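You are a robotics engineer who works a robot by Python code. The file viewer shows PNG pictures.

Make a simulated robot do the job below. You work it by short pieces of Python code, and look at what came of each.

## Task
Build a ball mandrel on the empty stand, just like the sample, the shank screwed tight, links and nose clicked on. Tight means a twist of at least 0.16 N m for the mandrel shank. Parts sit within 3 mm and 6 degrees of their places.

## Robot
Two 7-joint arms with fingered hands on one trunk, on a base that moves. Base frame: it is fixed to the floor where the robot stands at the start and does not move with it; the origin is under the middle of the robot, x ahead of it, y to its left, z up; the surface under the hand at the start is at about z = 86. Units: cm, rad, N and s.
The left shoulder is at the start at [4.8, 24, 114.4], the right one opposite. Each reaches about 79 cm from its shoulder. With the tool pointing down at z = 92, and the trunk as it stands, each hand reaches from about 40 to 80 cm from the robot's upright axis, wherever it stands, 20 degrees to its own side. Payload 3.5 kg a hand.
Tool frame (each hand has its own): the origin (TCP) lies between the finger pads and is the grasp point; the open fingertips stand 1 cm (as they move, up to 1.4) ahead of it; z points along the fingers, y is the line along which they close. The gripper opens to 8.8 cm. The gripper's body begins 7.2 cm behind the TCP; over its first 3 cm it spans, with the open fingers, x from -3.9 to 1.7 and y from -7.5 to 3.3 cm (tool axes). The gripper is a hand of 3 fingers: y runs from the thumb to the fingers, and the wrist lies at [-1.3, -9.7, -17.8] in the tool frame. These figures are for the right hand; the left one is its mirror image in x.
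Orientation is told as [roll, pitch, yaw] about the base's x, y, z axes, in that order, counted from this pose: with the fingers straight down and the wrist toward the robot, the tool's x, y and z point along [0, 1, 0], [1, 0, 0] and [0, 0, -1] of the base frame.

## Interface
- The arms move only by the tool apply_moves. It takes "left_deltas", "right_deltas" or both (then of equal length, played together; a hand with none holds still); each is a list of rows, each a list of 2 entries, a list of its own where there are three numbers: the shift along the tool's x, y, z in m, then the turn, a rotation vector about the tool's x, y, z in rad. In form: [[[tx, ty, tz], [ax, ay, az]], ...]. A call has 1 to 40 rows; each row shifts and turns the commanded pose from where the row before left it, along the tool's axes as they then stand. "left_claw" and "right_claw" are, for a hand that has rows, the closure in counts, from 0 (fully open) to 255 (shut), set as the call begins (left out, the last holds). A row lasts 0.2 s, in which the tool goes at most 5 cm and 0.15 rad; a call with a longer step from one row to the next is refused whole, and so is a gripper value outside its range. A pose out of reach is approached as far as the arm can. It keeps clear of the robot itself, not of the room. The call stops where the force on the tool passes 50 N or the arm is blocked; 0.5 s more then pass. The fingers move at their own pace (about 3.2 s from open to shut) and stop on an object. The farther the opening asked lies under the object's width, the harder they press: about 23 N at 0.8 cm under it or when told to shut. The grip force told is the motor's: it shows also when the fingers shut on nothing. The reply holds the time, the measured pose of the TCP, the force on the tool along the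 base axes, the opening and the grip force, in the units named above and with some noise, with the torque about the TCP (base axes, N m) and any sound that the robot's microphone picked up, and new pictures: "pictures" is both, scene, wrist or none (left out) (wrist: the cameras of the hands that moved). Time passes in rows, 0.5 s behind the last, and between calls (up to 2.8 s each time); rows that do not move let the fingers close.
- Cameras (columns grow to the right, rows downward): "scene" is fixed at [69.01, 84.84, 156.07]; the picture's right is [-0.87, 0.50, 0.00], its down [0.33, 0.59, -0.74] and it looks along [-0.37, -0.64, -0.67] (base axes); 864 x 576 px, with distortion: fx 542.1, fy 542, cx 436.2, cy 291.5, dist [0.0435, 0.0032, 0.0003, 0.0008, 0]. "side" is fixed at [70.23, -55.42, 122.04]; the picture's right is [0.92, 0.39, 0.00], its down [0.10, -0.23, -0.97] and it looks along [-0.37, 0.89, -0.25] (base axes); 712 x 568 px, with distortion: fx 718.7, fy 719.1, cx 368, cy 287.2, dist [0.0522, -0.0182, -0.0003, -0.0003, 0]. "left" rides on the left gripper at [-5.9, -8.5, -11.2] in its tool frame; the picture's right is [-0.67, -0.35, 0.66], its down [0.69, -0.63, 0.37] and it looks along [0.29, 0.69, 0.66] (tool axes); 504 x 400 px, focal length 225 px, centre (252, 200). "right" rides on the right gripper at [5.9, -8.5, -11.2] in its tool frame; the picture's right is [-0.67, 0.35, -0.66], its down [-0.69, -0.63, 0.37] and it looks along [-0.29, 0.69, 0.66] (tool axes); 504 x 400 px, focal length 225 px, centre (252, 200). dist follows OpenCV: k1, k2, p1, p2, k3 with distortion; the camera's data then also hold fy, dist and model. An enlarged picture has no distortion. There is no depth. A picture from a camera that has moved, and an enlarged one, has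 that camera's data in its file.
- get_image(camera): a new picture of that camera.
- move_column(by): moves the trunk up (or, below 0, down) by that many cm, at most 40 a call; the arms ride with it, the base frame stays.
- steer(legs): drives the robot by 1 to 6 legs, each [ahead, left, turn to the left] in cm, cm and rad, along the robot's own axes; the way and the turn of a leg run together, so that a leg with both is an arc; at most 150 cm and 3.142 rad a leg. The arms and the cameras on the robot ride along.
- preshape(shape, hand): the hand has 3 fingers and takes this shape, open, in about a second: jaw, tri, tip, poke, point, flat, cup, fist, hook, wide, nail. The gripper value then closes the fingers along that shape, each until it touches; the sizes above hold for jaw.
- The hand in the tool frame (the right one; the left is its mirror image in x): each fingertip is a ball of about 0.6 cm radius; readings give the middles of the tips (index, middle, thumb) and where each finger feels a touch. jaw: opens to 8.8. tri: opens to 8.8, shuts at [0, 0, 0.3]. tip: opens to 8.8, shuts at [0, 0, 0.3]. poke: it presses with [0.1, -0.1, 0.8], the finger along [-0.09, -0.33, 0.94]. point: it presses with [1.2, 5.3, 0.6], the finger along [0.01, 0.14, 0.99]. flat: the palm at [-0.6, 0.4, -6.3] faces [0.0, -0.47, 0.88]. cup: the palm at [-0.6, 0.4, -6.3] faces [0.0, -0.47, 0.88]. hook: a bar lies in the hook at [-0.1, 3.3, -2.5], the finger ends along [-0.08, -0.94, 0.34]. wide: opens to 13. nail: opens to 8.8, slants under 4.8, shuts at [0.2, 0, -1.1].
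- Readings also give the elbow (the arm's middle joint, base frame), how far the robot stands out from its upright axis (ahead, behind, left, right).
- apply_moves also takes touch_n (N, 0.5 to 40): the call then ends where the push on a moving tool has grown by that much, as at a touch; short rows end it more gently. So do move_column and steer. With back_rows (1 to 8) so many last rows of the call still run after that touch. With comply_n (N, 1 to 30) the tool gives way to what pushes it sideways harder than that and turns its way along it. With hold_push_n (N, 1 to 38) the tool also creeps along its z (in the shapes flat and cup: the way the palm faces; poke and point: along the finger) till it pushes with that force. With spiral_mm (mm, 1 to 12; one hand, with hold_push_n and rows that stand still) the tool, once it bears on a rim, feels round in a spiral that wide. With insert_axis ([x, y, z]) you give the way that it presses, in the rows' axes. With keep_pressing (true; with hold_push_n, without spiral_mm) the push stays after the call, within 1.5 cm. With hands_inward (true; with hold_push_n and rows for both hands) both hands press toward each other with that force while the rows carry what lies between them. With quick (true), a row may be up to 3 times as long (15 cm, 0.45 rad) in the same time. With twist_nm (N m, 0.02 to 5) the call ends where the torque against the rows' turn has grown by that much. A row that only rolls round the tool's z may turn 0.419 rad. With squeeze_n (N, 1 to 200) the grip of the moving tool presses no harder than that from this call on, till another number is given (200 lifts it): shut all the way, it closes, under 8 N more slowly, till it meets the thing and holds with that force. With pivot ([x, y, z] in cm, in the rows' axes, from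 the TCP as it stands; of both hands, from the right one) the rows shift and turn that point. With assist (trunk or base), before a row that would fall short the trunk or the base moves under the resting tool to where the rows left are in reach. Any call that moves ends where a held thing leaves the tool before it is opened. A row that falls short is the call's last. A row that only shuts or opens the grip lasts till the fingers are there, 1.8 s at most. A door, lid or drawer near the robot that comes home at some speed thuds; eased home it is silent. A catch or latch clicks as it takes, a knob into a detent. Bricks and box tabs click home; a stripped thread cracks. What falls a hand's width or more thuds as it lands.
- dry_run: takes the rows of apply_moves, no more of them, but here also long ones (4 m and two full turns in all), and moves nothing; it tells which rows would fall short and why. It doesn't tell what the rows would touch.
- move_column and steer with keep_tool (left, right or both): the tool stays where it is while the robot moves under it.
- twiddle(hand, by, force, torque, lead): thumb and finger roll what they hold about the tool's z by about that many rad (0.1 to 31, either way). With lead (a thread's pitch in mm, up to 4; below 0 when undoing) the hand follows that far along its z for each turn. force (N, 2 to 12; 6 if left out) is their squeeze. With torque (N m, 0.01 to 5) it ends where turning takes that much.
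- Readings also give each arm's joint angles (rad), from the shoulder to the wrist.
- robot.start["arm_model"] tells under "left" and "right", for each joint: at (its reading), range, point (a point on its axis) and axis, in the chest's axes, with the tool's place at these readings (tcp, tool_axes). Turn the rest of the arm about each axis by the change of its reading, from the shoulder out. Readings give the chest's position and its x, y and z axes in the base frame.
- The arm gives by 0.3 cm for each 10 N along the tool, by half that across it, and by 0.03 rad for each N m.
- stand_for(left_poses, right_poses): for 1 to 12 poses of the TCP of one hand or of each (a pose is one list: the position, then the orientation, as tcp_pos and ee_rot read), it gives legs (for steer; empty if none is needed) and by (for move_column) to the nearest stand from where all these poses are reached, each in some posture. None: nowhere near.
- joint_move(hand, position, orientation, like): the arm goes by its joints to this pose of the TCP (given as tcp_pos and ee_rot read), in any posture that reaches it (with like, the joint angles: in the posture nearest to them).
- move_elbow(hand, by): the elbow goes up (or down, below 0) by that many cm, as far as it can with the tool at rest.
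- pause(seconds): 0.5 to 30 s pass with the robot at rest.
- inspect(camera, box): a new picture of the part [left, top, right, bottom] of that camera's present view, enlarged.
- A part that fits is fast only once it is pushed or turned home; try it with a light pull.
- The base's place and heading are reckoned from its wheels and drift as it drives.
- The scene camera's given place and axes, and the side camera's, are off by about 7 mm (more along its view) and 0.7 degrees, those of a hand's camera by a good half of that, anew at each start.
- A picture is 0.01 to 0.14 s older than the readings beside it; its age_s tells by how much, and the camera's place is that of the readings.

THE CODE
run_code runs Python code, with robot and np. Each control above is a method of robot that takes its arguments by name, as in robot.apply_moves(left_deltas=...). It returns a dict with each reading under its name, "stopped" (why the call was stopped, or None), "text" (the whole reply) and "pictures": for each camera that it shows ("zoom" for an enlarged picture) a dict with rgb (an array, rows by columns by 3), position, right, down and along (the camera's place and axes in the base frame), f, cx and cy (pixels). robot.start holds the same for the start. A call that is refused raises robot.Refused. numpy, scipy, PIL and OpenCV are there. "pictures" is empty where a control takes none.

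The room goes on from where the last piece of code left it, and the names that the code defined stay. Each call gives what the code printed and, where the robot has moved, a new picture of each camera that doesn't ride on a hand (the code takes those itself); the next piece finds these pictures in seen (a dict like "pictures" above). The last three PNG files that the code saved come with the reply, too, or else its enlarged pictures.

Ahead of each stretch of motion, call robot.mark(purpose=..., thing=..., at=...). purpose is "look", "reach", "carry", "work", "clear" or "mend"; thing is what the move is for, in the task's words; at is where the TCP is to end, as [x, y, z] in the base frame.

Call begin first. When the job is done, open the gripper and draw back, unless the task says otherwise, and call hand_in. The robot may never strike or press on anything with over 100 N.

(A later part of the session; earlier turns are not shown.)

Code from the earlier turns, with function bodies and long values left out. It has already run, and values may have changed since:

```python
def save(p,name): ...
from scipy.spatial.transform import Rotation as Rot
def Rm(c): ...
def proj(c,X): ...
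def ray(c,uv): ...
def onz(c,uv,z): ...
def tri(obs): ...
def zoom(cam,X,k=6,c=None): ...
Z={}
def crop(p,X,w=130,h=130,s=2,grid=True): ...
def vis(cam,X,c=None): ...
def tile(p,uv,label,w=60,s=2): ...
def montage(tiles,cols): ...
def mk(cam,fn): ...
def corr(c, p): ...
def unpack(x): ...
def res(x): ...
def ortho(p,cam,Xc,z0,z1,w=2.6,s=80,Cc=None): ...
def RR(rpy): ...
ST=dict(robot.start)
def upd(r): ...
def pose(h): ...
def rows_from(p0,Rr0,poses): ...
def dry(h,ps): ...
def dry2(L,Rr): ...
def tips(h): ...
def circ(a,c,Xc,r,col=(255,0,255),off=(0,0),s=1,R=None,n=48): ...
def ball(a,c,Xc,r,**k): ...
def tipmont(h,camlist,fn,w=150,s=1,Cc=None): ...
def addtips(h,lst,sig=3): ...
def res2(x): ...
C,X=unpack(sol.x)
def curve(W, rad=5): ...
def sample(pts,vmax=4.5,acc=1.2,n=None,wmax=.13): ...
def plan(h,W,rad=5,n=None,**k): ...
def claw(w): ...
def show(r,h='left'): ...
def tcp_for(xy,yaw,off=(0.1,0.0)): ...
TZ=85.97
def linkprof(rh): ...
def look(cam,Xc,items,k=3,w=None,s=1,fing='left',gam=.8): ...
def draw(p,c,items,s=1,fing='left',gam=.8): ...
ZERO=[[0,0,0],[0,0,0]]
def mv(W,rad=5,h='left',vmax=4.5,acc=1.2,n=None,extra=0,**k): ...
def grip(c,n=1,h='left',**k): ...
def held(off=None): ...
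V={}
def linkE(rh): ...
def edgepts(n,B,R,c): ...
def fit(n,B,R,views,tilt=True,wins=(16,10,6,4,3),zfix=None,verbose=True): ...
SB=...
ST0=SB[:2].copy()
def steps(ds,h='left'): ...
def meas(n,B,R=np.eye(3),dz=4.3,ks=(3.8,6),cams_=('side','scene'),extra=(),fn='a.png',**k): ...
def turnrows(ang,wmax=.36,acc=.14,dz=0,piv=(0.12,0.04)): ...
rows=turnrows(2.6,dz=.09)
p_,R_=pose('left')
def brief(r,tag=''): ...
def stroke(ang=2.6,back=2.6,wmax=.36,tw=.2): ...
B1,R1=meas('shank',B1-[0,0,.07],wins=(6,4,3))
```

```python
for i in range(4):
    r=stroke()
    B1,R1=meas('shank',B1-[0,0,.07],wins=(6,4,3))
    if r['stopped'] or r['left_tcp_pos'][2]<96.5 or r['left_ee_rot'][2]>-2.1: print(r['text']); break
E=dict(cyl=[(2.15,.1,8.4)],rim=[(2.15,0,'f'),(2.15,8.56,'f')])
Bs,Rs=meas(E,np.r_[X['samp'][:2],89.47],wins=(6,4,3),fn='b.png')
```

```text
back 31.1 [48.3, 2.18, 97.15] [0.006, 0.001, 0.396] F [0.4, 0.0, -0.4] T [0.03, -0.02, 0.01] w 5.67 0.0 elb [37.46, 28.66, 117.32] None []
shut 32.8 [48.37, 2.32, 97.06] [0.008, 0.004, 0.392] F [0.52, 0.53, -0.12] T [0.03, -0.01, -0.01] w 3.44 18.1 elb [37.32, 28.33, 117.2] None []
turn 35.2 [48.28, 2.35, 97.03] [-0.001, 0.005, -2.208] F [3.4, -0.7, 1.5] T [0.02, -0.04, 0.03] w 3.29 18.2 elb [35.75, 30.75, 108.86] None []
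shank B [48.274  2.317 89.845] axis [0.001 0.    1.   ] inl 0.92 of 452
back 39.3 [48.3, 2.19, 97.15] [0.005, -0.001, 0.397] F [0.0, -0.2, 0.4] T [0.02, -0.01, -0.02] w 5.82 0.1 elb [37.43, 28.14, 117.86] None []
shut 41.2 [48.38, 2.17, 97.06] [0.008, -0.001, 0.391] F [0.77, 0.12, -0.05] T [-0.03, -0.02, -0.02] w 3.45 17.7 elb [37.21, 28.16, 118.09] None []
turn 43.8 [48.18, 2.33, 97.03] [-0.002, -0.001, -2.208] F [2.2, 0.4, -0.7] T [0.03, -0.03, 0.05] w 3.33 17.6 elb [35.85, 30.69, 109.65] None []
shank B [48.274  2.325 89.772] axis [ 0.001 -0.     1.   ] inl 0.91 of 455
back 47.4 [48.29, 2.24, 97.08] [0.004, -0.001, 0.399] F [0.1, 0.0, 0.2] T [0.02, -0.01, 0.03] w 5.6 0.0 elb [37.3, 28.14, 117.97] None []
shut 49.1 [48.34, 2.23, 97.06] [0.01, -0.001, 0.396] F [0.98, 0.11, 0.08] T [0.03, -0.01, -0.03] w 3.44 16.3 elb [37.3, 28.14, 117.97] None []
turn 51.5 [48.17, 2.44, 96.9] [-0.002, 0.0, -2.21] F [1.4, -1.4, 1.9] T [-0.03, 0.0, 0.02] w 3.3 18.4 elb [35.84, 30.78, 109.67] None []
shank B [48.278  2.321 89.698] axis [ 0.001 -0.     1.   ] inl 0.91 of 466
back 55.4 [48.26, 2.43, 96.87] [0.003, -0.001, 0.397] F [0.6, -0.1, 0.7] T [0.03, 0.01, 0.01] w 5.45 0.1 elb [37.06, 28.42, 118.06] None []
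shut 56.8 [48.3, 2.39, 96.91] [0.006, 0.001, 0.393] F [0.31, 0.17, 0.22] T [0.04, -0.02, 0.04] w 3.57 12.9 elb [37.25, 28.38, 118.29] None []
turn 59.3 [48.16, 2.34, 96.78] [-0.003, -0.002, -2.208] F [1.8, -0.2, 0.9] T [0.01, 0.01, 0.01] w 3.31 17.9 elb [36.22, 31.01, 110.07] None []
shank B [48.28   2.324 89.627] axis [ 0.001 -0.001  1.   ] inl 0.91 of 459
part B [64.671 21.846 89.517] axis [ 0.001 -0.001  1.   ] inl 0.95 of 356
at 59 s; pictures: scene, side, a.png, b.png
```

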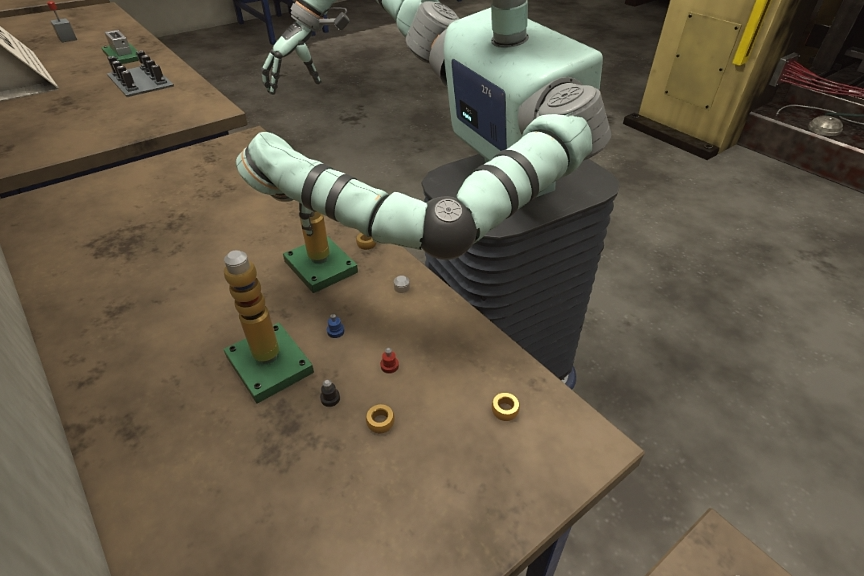

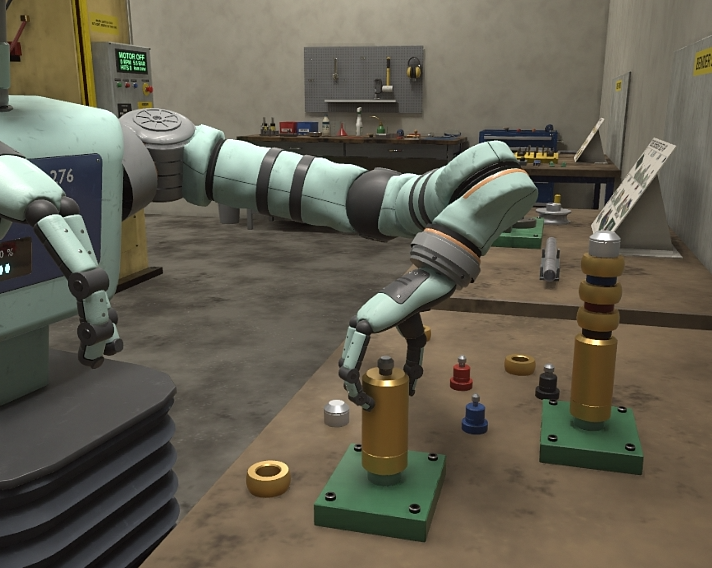

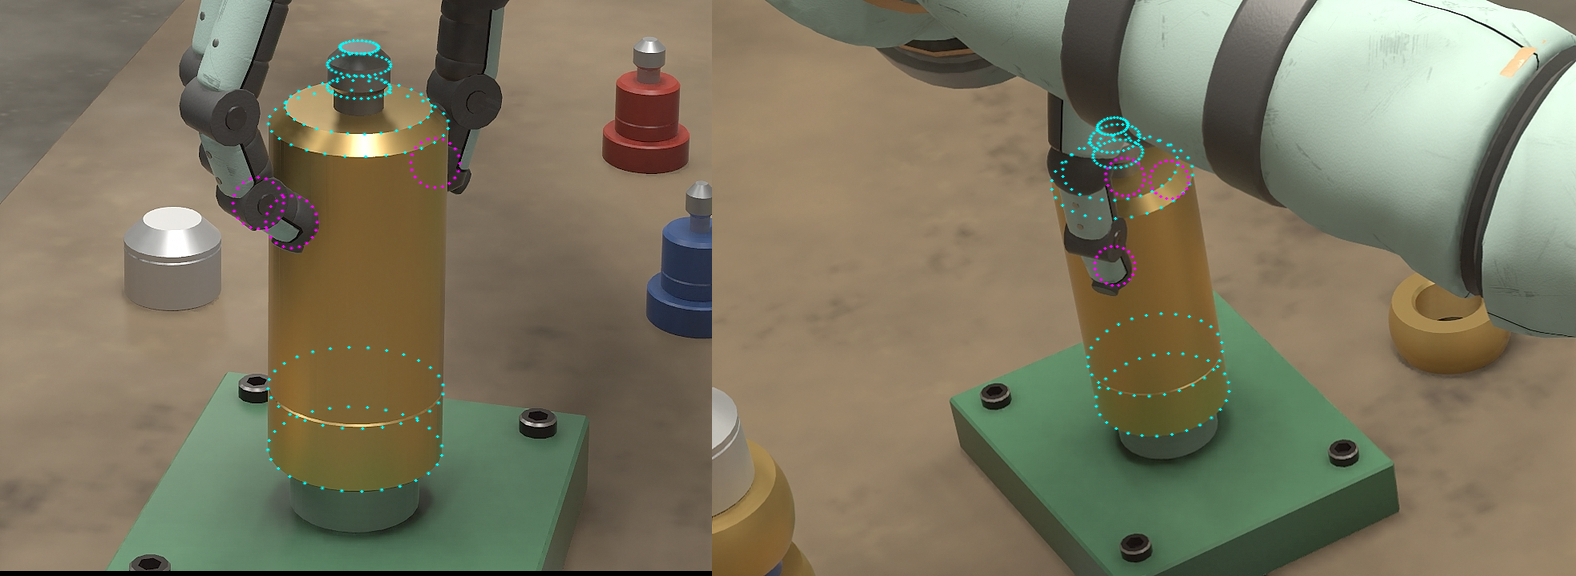

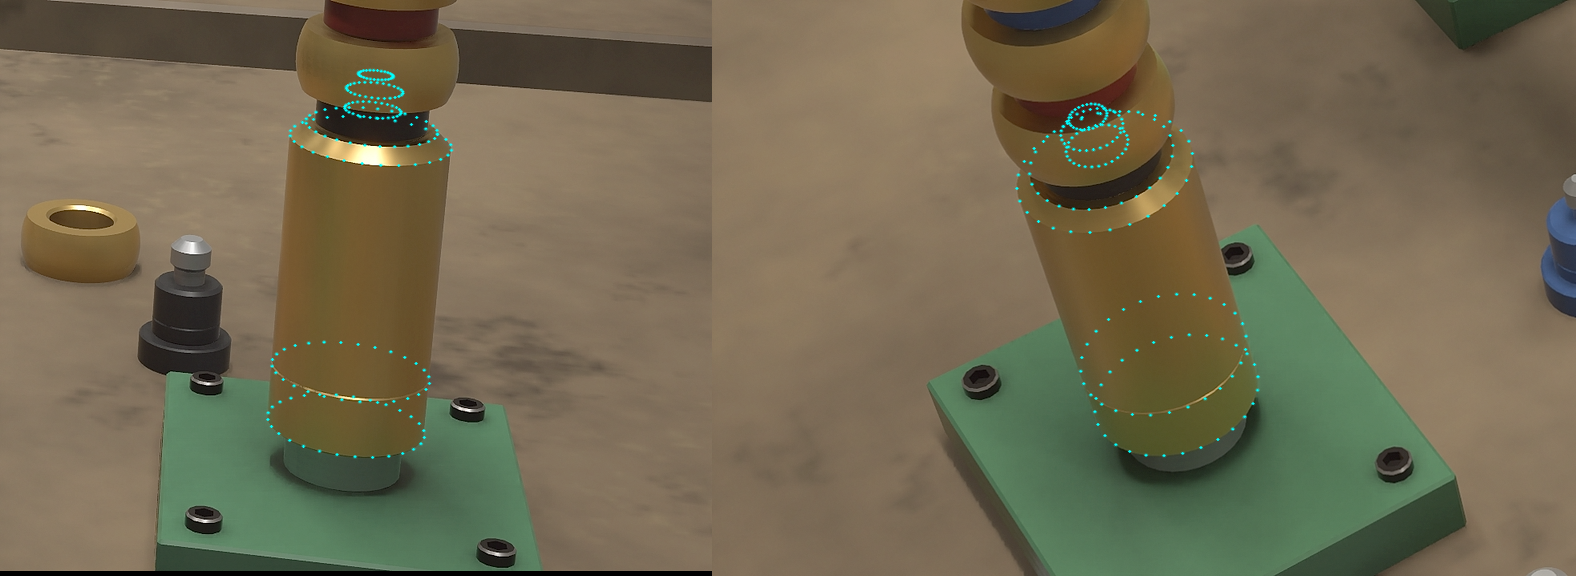

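```python
r=stroke(wmax=.25,tw=.15)
B1,R1=meas('shank',B1-[0,0,.07],wins=(6,4,3))
```

```text
back 63.0 [48.48, 2.18, 96.77] [0.006, 0.0, 0.4] F [-0.7, 0.0, -0.4] T [-0.01, 0.04, 0.01] w 5.64 0.1 elb [37.25, 28.09, 118.8] None []
shut 64.7 [48.52, 2.19, 96.77] [0.006, 0.0, 0.397] F [1.02, 0.11, -0.08] T [-0.02, -0.02, 0.04] w 3.4 18.6 elb [37.12, 28.08, 118.82] None []
turn 67.4 [48.18, 2.42, 96.71] [0.001, 0.002, -2.203] F [2.5, 0.7, 0.1] T [0.0, -0.04, 0.02] w 3.26 17.9 elb [35.92, 30.92, 109.94] None []
shank B [48.271  2.324 89.557] axis [ 0.001 -0.     1.   ] inl 0.92 of 467
at 67 s; pictures: scene, side, a.png
```

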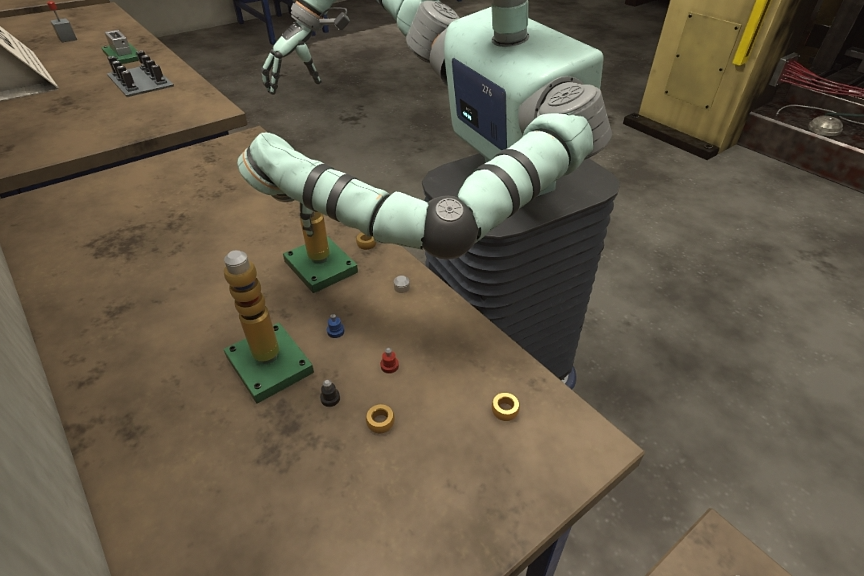

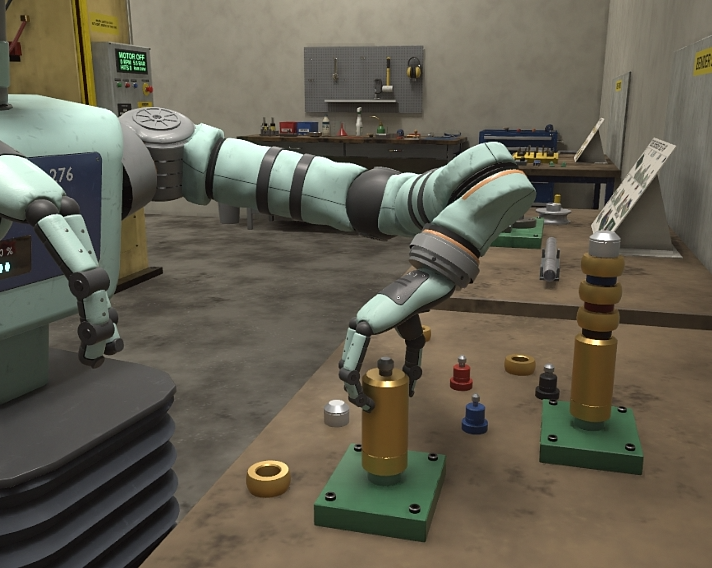

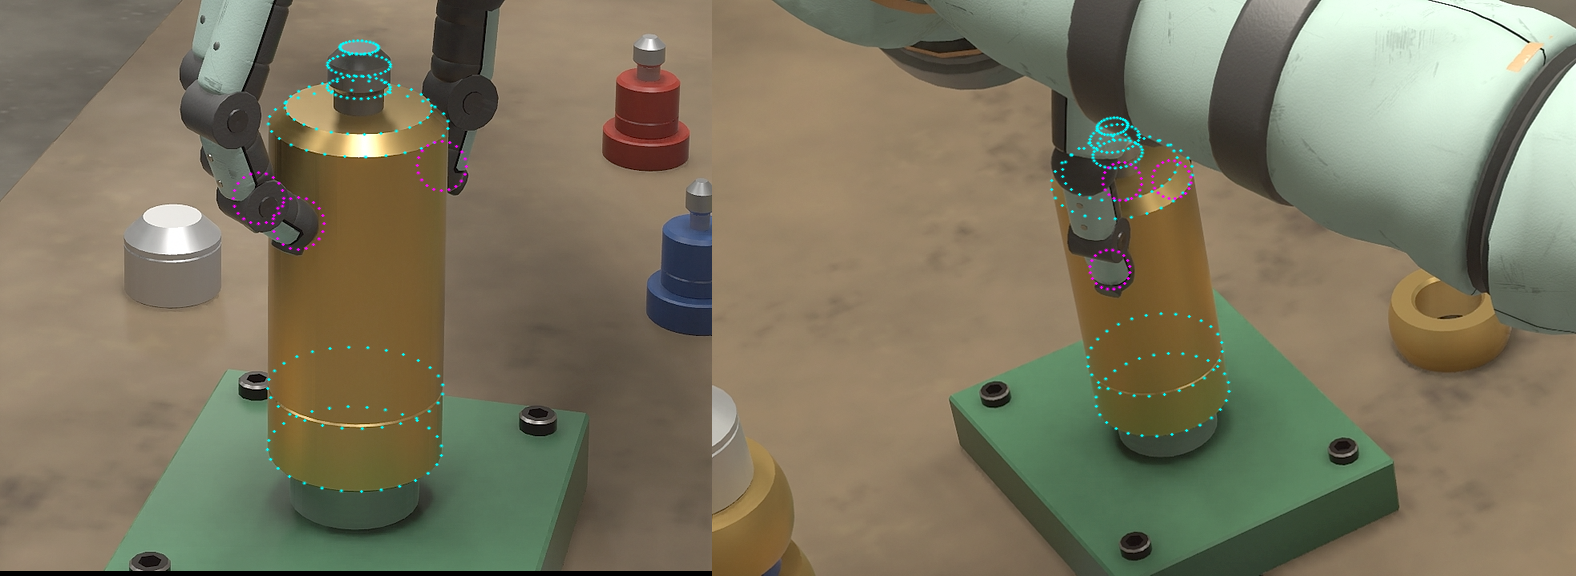

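```python
r=stroke(ang=2.4,back=2.4,wmax=.07,tw=.24)
print(r['text'])
B1,R1=meas('shank',B1-[0,0,.03],wins=(6,4,3))
```

```text
back 70.9 [48.22, 2.22, 96.56] [0.007, 0.0, 0.2] F [-0.4, -0.4, -0.3] T [-0.01, -0.03, -0.02] w 5.82 0.1 elb [36.63, 30.0, 117.2] None []
shut 72.7 [48.25, 2.19, 96.51] [0.009, 0.002, 0.2] F [0.92, 0.21, -0.25] T [0.03, 0.02, -0.02] w 3.46 17.8 elb [37.01, 30.05, 117.27] None []
turn 75.4 [48.25, 2.27, 96.67] [0.009, 0.0, -0.337] F [-0.8, -0.2, 0.1] T [0.03, 0.01, 0.19] w 3.3 17.9 elb [35.37, 34.93, 113.37] stopped in row 9 (left hand): the torque grew by the amount asked; the commanded pose is now the measured one []
clock: 75.4
left_tcp_pos: [48.25, 2.27, 96.67]
left_ee_rot: [0.009, 0.0, -0.337]
left_contact_force: [-0.8, -0.2, 0.1]
left_ft_torque: [0.03, 0.01, 0.19]
left_grip_width: 3.3
left_finger_force: 17.9
left_shape: jaw
left_fingertips: [[-0.5, 2.52, 0.38], [1.0, 2.46, 0.29], [-0.12, -2.42, 0.25]]
left_touch: [[-0.41, 2.12, 0.4], [0.79, 2.16, 0.27], [-0.1, -2.0, 0.27]]
left_joint angles: [1.459, 0.775, -1.161, 2.026, 1.408, -1.688, 1.744]
left_elbow: [35.37, 34.93, 113.37]
right_tcp_pos: [38.95, -27.36, 110.15]
right_ee_rot: [-0.001, 0.001, -0.002]
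right_contact_force: [0.1, -0.6, 0.8]
right_ft_torque: [-0.01, -0.03, 0.04]
right_grip_width: 8.79
right_finger_force: 0.1
right_shape: jaw
right_fingertips: [[0.44, 4.91, 0.23], [-0.93, 5.04, 0.34], [0.03, -5.03, 0.13]]
right_joint angles: [2.063, 1.854, -1.51, 2.461, -2.072, 1.484, -2.463]
right_elbow: [12.06, -51.44, 126.87]
left joints allow a turn about the tool's z of: [2.443, -1.571]
trunk travel left (down, up): [-22.4, 23.1]
robot x, y, heading: [-0.04, 0.04, -0.0]
stands out: [53.9, 23.0, 40.7, 58.6]
chest position: [1.51, -0.08, 114.68]
chest axes: [[0.9896, 0.0001, -0.1441], [0.0, 1.0, 0.0009], [0.1441, -0.0009, 0.9896]]
stopped in row 9 (left hand): the torque grew by the amount asked; the commanded pose is now the measured one
shank B [48.278  2.327 89.539] axis [ 0.001 -0.     1.   ] inl 0.92 of 479
at 75 s; pictures: scene, side, a.png
```

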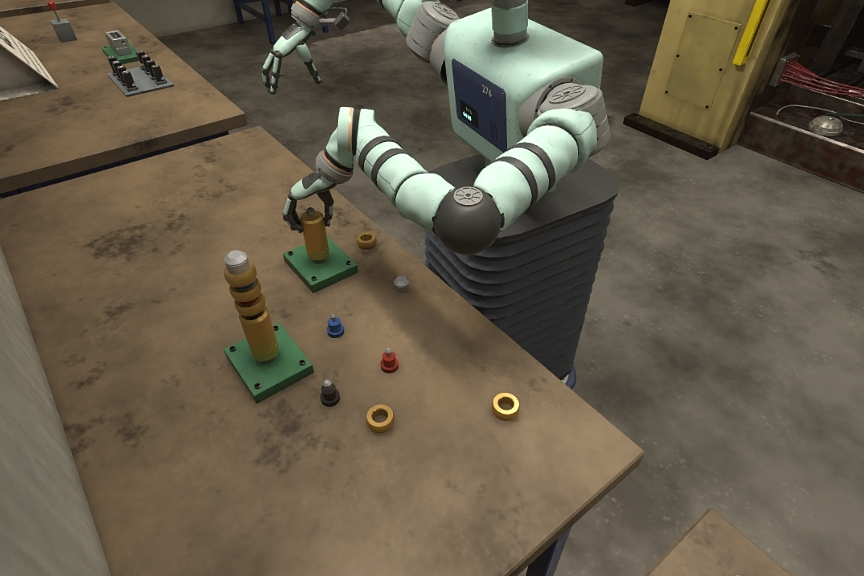

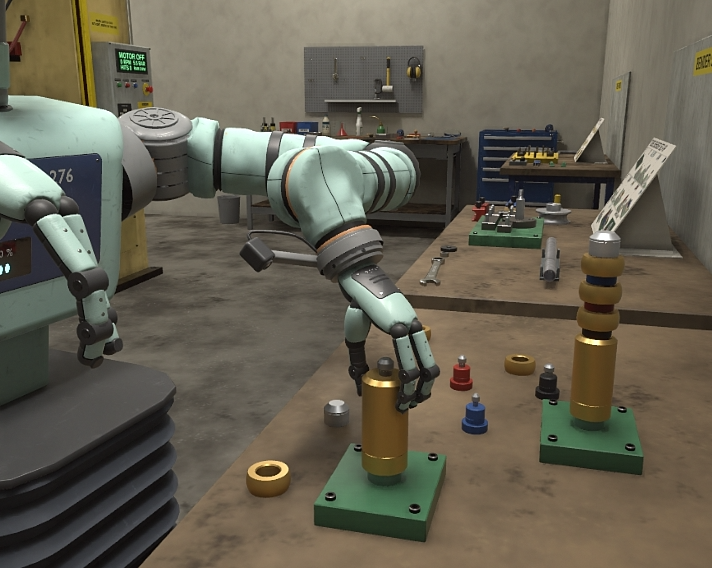

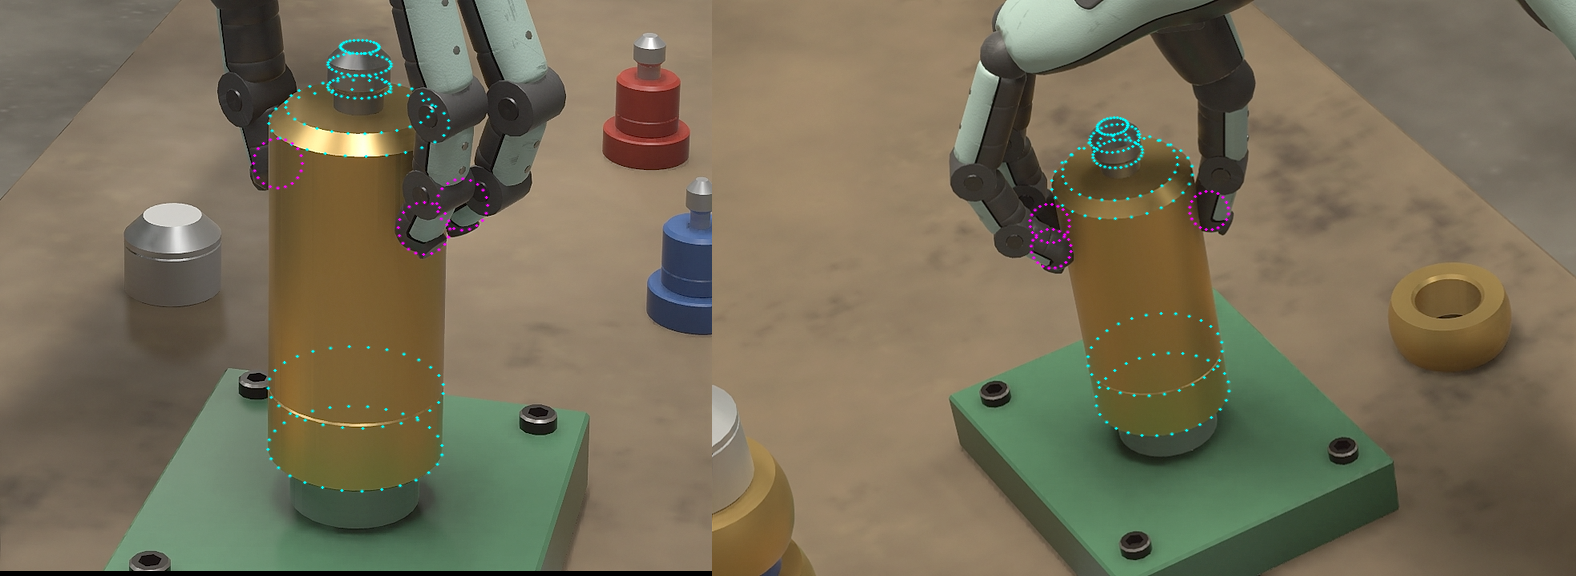

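```python
r=brief(robot.apply_moves(left_deltas=[[[0,0,0],[0,0,.02]]]*5,pivot=[.12,.04,0],twist_nm=.11))
```

```text
77.7 [48.29, 2.24, 96.67] [0.005, -0.001, -0.438] F [0.3, -1.0, 1.2] T [0.02, -0.03, 0.32] w 3.24 18.2 elb [34.82, 35.83, 112.57] None []
at 78 s; pictures: scene, side
```

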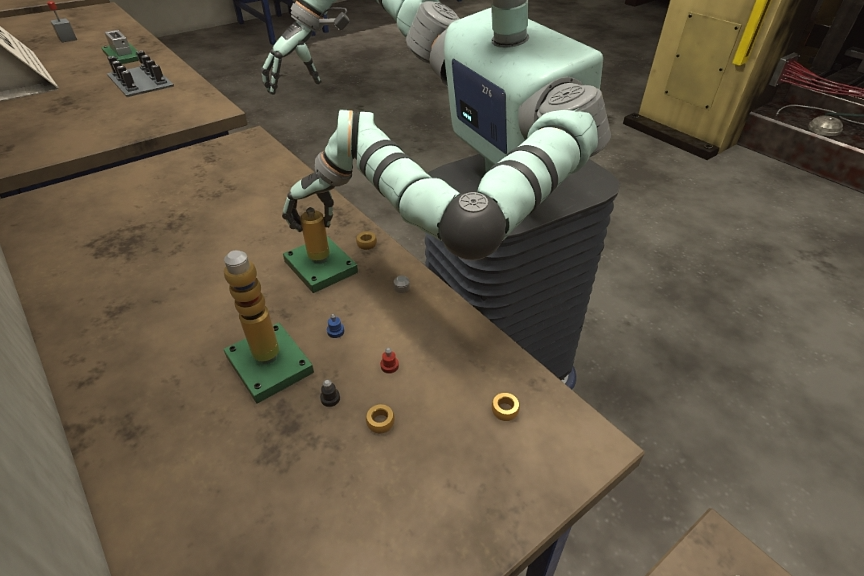

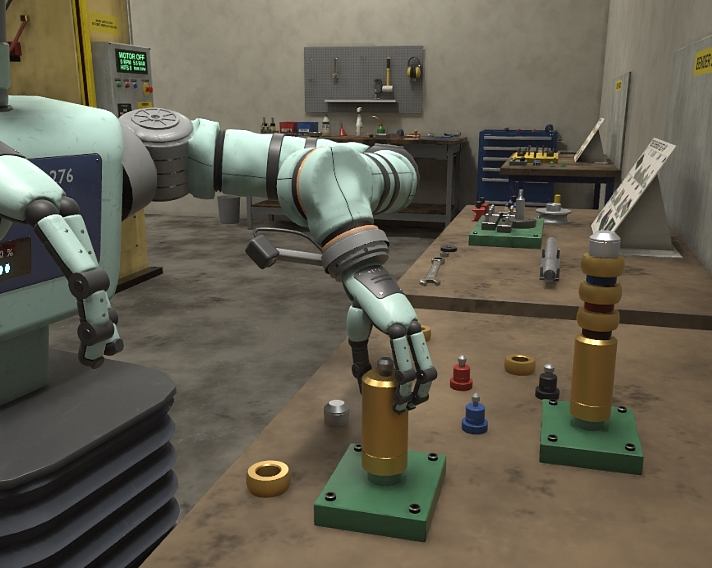

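```python
KN=('clock','left_','right_','trunk','robot x','stands','chest','left joints','right joints')
def brief(r,tag=''):
    upd(r); print(tag,r['clock'],r['left_tcp_pos'],r['left_ee_rot'],'F',r['left_contact_force'],r.get('left_mean force',''),'T',r['left_ft_torque'],'w',r['left_grip_width'],r['left_finger_force'],'elb',r['left_elbow'],'\n   tips',r['left_fingertips'],r.get('left_touch'),[l for l in r['text'].split('\n') if not l.startswith(KN)]); return r
brief(r)
def mv(W,rad=5,h='left',vmax=4.5,acc=1.2,n=None,extra=0,tag='mv',**k):
    rows,Q=plan(h,W,rad,n=n,vmax=vmax,acc=acc)
    t=robot.dry_run(**{h+'_deltas':rows})['text']
    if not t.startswith('every row'): print(t); raise Exception('short')
    return brief(robot.apply_moves(**{h+'_deltas':rows+[ZERO]*extra},**k),tag)
def grip(c,n=1,h='left',**k): return brief(robot.apply_moves(**{h+'_deltas':[ZERO]*n,h+'_claw':c},**k),'grip')
SH=B1.copy()
PB={}
for n in ['black','red','blue','ballA','ballB','ballC','nose']:
    PB[n],_=fit(n[:4] if n.startswith('ball') else n,np.r_[X[n][:2],TZ],np.eye(3),[(Z[n,k],corr(Z[n,k],C[k])) for k in ('side','scene')],tilt=False,wins=(4,3))
p_,R_=pose('left'); y_=ST['left_ee_rot'][2]
robot.mark(purpose='clear',thing='mandrel shank',at=[*map(float,p_)])
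grip(claw(5.5))
YW=.2; g=tcp_for(PB['black'],YW,(.12,.04))
robot.mark(purpose='reach',thing='black link',at=[*map(float,g),88.0])
r=mv([[*p_[:2],105,y_],[52,24,101,0],[*g,97,YW],[*g,91.8,YW]],rad=[3.5,8,4])
a,p,c=look('left',PB['black']+[0,0,3],[('black',PB['black'])],s=2,k=3); save(a,'a.png')
a,p2,c2=look('side',PB['black']+[0,0,3],[('black',PB['black'])],k=5); save(a,'b.png')
```

```text
77.7 [48.29, 2.24, 96.67] [0.005, -0.001, -0.438] F [0.3, -1.0, 1.2]  T [0.02, -0.03, 0.32] w 3.24 18.2 elb [34.82, 35.83, 112.57] 
   tips [[-0.47, 2.33, 0.41], [1.0, 2.41, 0.39], [0.05, -2.47, 0.3]] [[-0.39, 2.04, 0.42], [0.8, 2.14, 0.43], [-0.06, -2.12, 0.32]] []
black B [58.522 33.261 85.971] axis [0. 0. 1.] inl 0.64 of 233
red B [47.579 32.02  86.006] axis [0. 0. 1.] inl 0.78 of 233
blue B [52.387 20.327 85.999] axis [0. 0. 1.] inl 0.82 of 218
ball B [37.151 -0.084 85.989] axis [0. 0. 1.] inl 0.98 of 298
ball B [53.517 41.022 85.983] axis [0. 0. 1.] inl 0.99 of 301
ball B [35.905 48.57  86.01 ] axis [0. 0. 1.] inl 0.98 of 303
nose B [37.026 15.794 85.999] axis [0. 0. 1.] inl 0.85 of 170
grip 78.9 [48.29, 2.24, 96.64] [0.005, 0.0, -0.447] F [0.5, 1.0, -0.4] [0.44, -0.3, -0.46] T [0.05, 0.0, 0.0] w 5.7 0.1 elb [34.72, 35.78, 112.32] 
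   tips [[-0.53, 3.38, 0.36], [1.03, 3.34, 0.36], [0.08, -3.47, 0.33]] None []
mv 82.7 [58.39, 33.21, 91.96] [0.001, -0.003, 0.199] F [-1.1, -0.3, -0.5]  T [0.02, 0.04, -0.01] w 5.73 0.0 elb [24.44, 48.34, 112.92] 
   tips [[-0.53, 3.38, 0.36], [1.03, 3.34, 0.36], [0.08, -3.47, 0.33]] None []
at 83 s; pictures: scene, side, a.png, b.png
```

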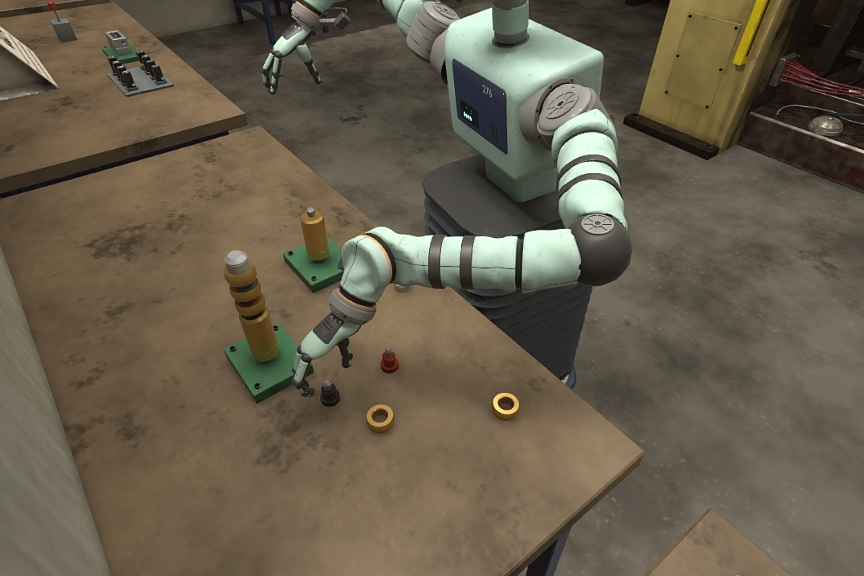

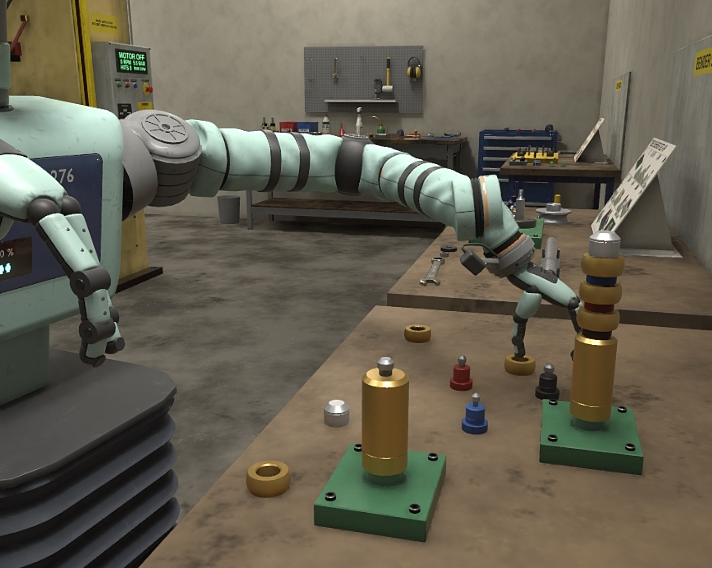

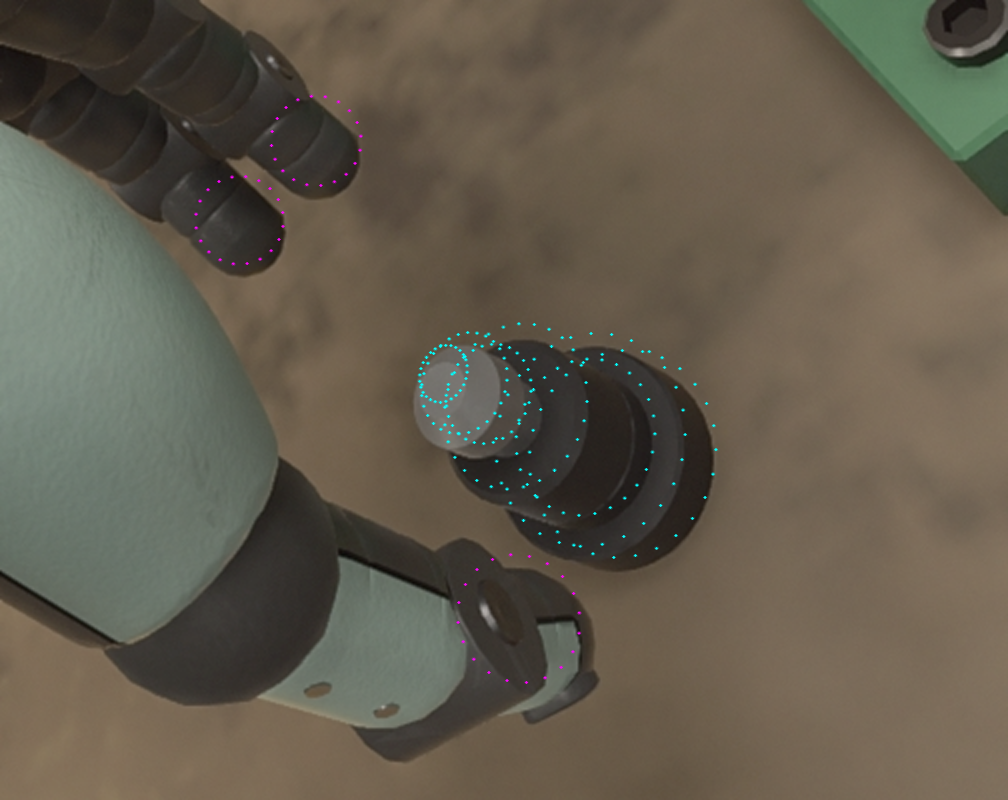

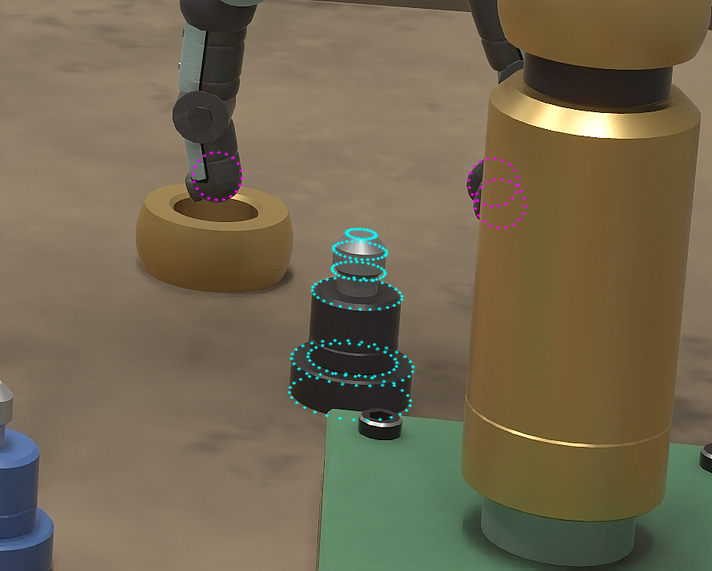

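```python
r=mv([[*g,88.0,YW]],acc=.7,left_claw=claw(3.8))
r=grip(255,squeeze_n=18)
B1,R1=meas('black',PB['black'],dz=2.5,ks=(6,6),wins=(10,6,4,3))
a,p,c=look('left',PB['black']+[0,0,2],[('black',B1,R1)],s=2,k=3); save(a,'b.png')
```

```text
mv 84.0 [58.51, 33.22, 87.99] [0.001, -0.003, 0.199] F [-0.7, 0.7, 0.2]  T [0.03, -0.01, -0.01] w 3.81 0.0 elb [24.9, 48.04, 111.39] 
   tips [[-0.58, 2.48, 0.26], [0.96, 2.46, 0.36], [0.01, -2.59, 0.33]] None []
grip 85.7 [58.52, 33.2, 88.03] [0.001, -0.003, 0.199] F [-0.2, 0.1, 0.4] [0.16, -0.22, 0.44] T [-0.03, 0.0, -0.02] w 1.45 12.4 elb [24.9, 48.04, 111.39] 
   tips [[-0.39, 1.14, 0.25], [0.89, 1.16, 0.31], [0.05, -1.5, 0.17]] [[-0.42, 0.91, 0.44], [0.81, 0.79, 0.29], [0.04, -1.15, 0.26]] []
black B [58.327 33.225 85.991] axis [0.    0.008 1.   ] inl 0.64 of 222
at 86 s; pictures: scene, side, a.png, b.png
```

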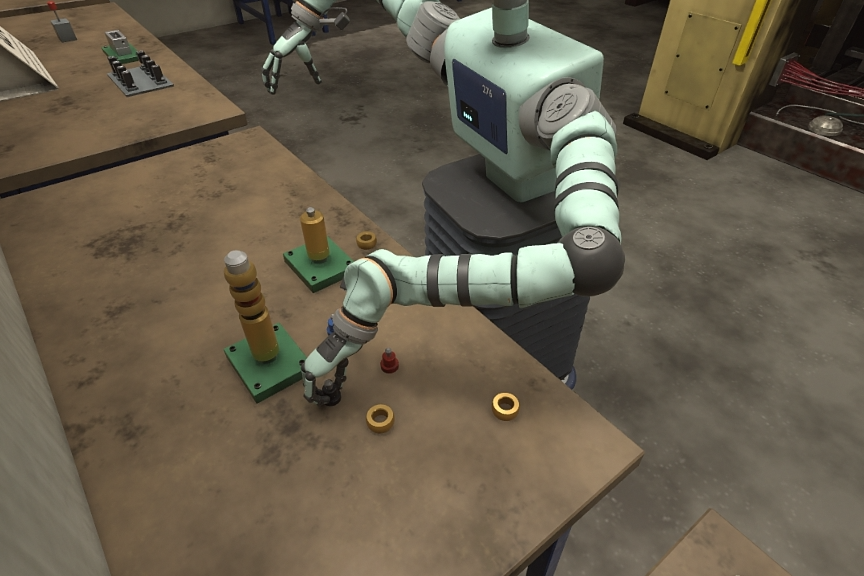

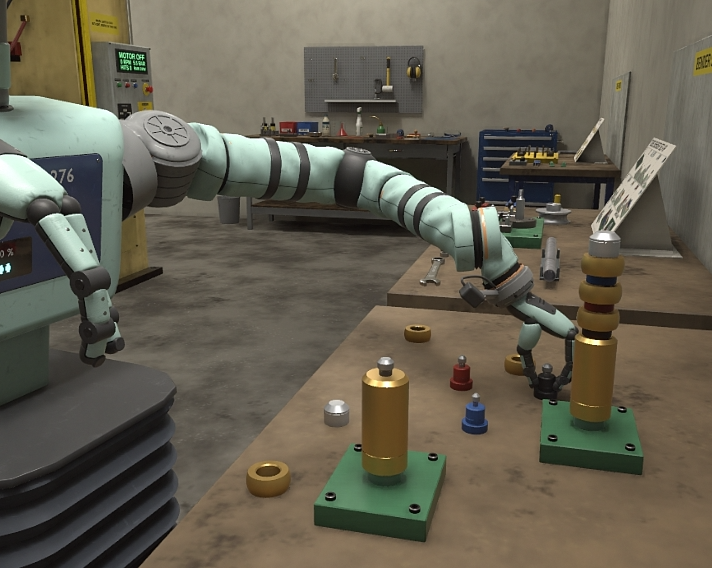

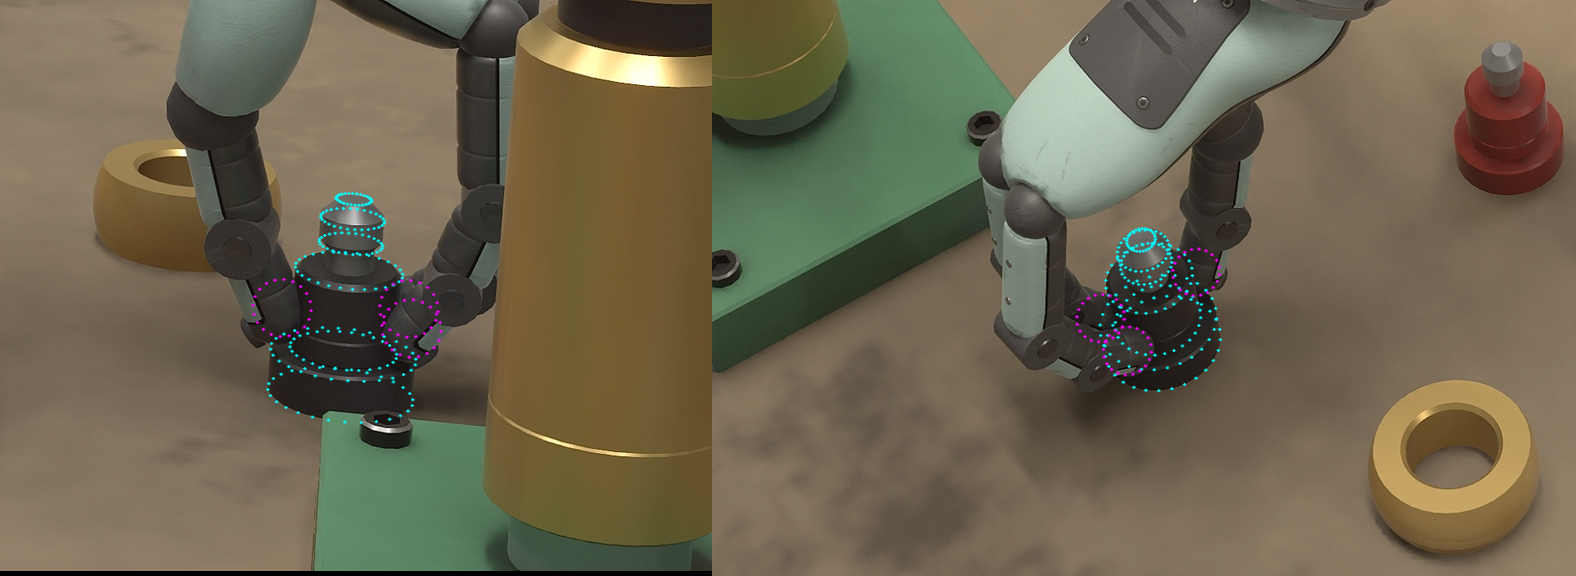

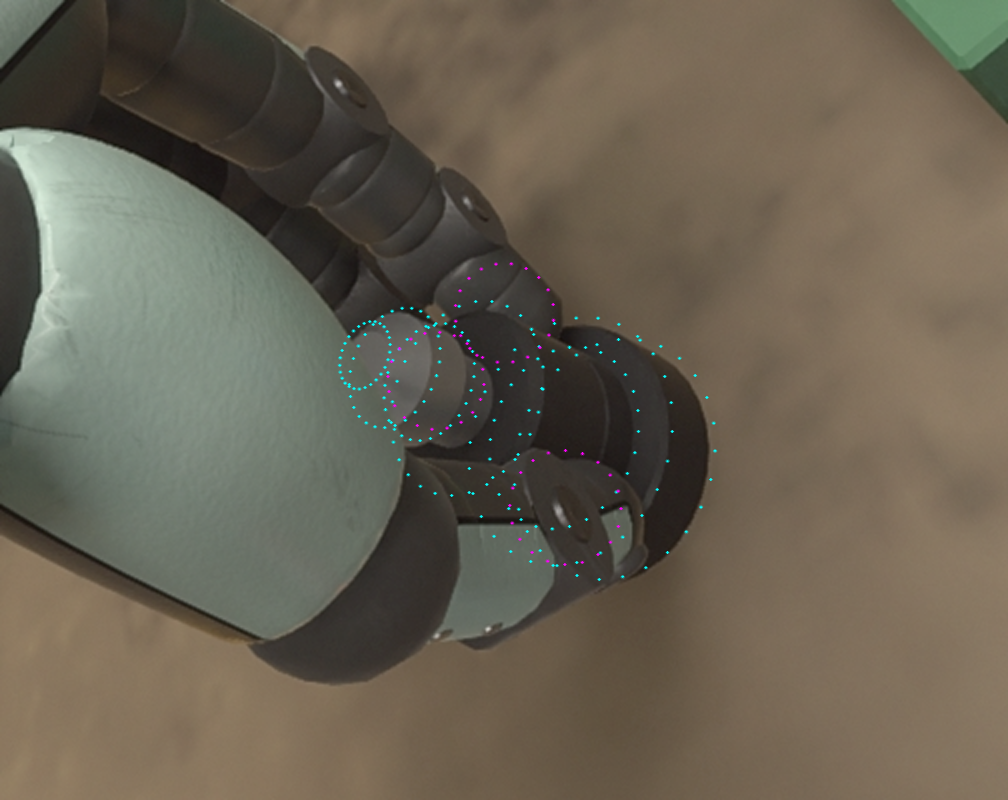

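```python
p_,R_=pose('left'); OFF=R_.T@(B1-p_); print(OFF)
AX=np.array([48.282,2.324]); SEAT={'black':98.5,'red':101.4,'blue':104.3,'nose':107.2}
t=tcp_for(AX,YW,OFF[:2])
robot.mark(purpose='carry',thing='black link',at=[*map(float,t),100.6])
r=mv([[*p_[:2],97,YW],[51,21,104,YW],[*t,107,YW],[*t,SEAT['black']+1.5+.6+OFF[2],YW]],rad=[5,8,3.5])
B,RB=held(); print(B)
B1,R1=meas('black',B,dz=1.5,ks=(6,6),extra=[('shank',SH)])
```

```text
[ 0.061 -0.19   2.038]
mv 89.8 [48.73, 2.19, 102.61] [0.005, 0.004, 0.204] F [-0.2, -0.2, -0.8]  T [-0.01, -0.03, -0.01] w 1.39 18.1 elb [36.51, 30.22, 121.27] 
   tips [[-0.56, 1.16, 0.28], [0.89, 1.09, 0.27], [0.05, -1.5, 0.17]] [[-0.46, 0.85, 0.33], [0.71, 0.79, 0.22], [0.04, -1.15, 0.27]] []
[ 48.521   2.22  100.573]
black B [ 48.506   2.397 100.619] axis [ 0.028 -0.041  0.999] inl 0.71 of 211
at 90 s; pictures: scene, side, a.png
```

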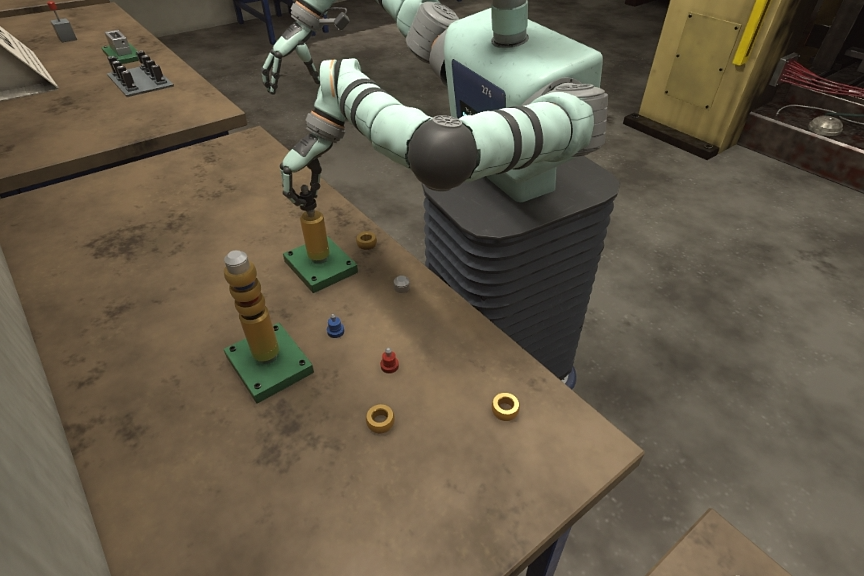

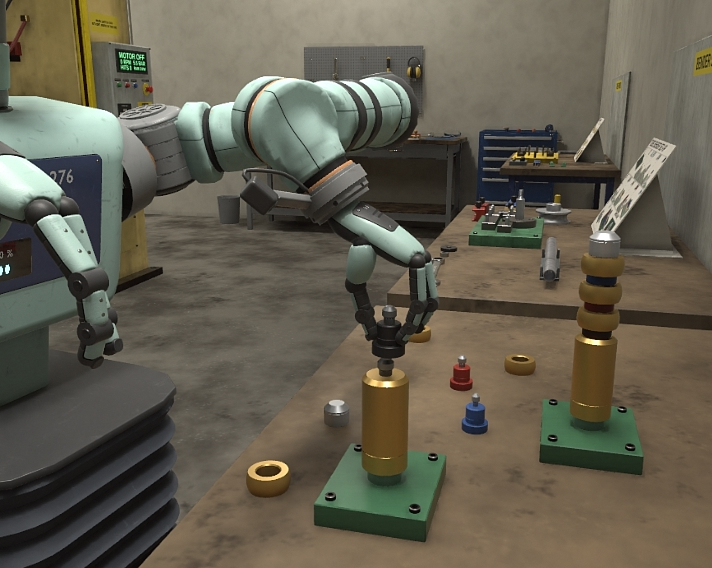

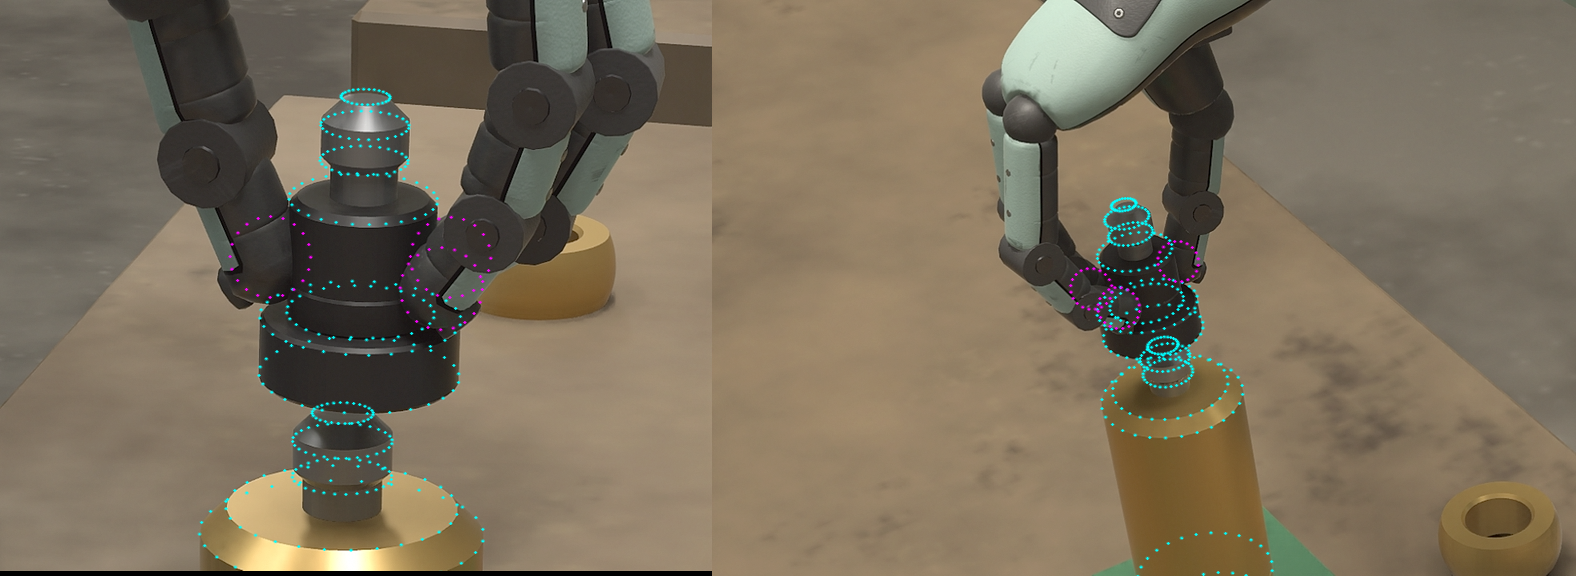

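```python
def align_rows(B1,R1,zs,ztop,gain=1.0,ax=None):
    # part bottom goes to the axis by height ztop, then down through zs
    ax=AX if ax is None else ax
    p,R=pose('left'); a=R1[:,2]; rv=np.cross(a,[0,0,1.])*gain; poses=[]
    for f in (.55,1):
        Rc=Rot.from_rotvec(rv*f).as_matrix(); Bt=B1+f*(np.r_[ax,ztop]-B1); poses.append((Bt+Rc@(p-B1),Rc@R))
    for z in zs: poses.append((np.r_[ax,z]+Rc@(p-B1),Rc@R))
    return rows_from(p,R,poses)
s0=SEAT['black']
r=brief(robot.apply_moves(left_deltas=align_rows(B1,R1,np.arange(s0+1.45,s0-.2,-.25),s0+1.7),touch_n=6))
B1,R1=meas('black',np.r_[AX,ST['left_tcp_pos'][2]-2.0],dz=1.5,ks=(6,6),extra=[('shank',SH)])
```

```text
91.9 [48.4, 2.22, 100.56] [-0.045, -0.019, 0.207] F [1.3, 0.2, 2.9]  T [0.03, 0.01, 0.0] w 1.31 17.3 elb [36.65, 31.14, 119.73] 
   tips [[-0.56, 1.16, 0.28], [0.89, 1.09, 0.27], [-0.08, -1.5, 0.16]] [[-0.5, 0.89, 0.3], [0.77, 0.79, 0.28], [-0.08, -1.23, 0.3]] []
black B [48.267  2.348 98.654] axis [ 0.002 -0.045  0.999] inl 0.63 of 215
at 92 s; pictures: scene, side, a.png
```

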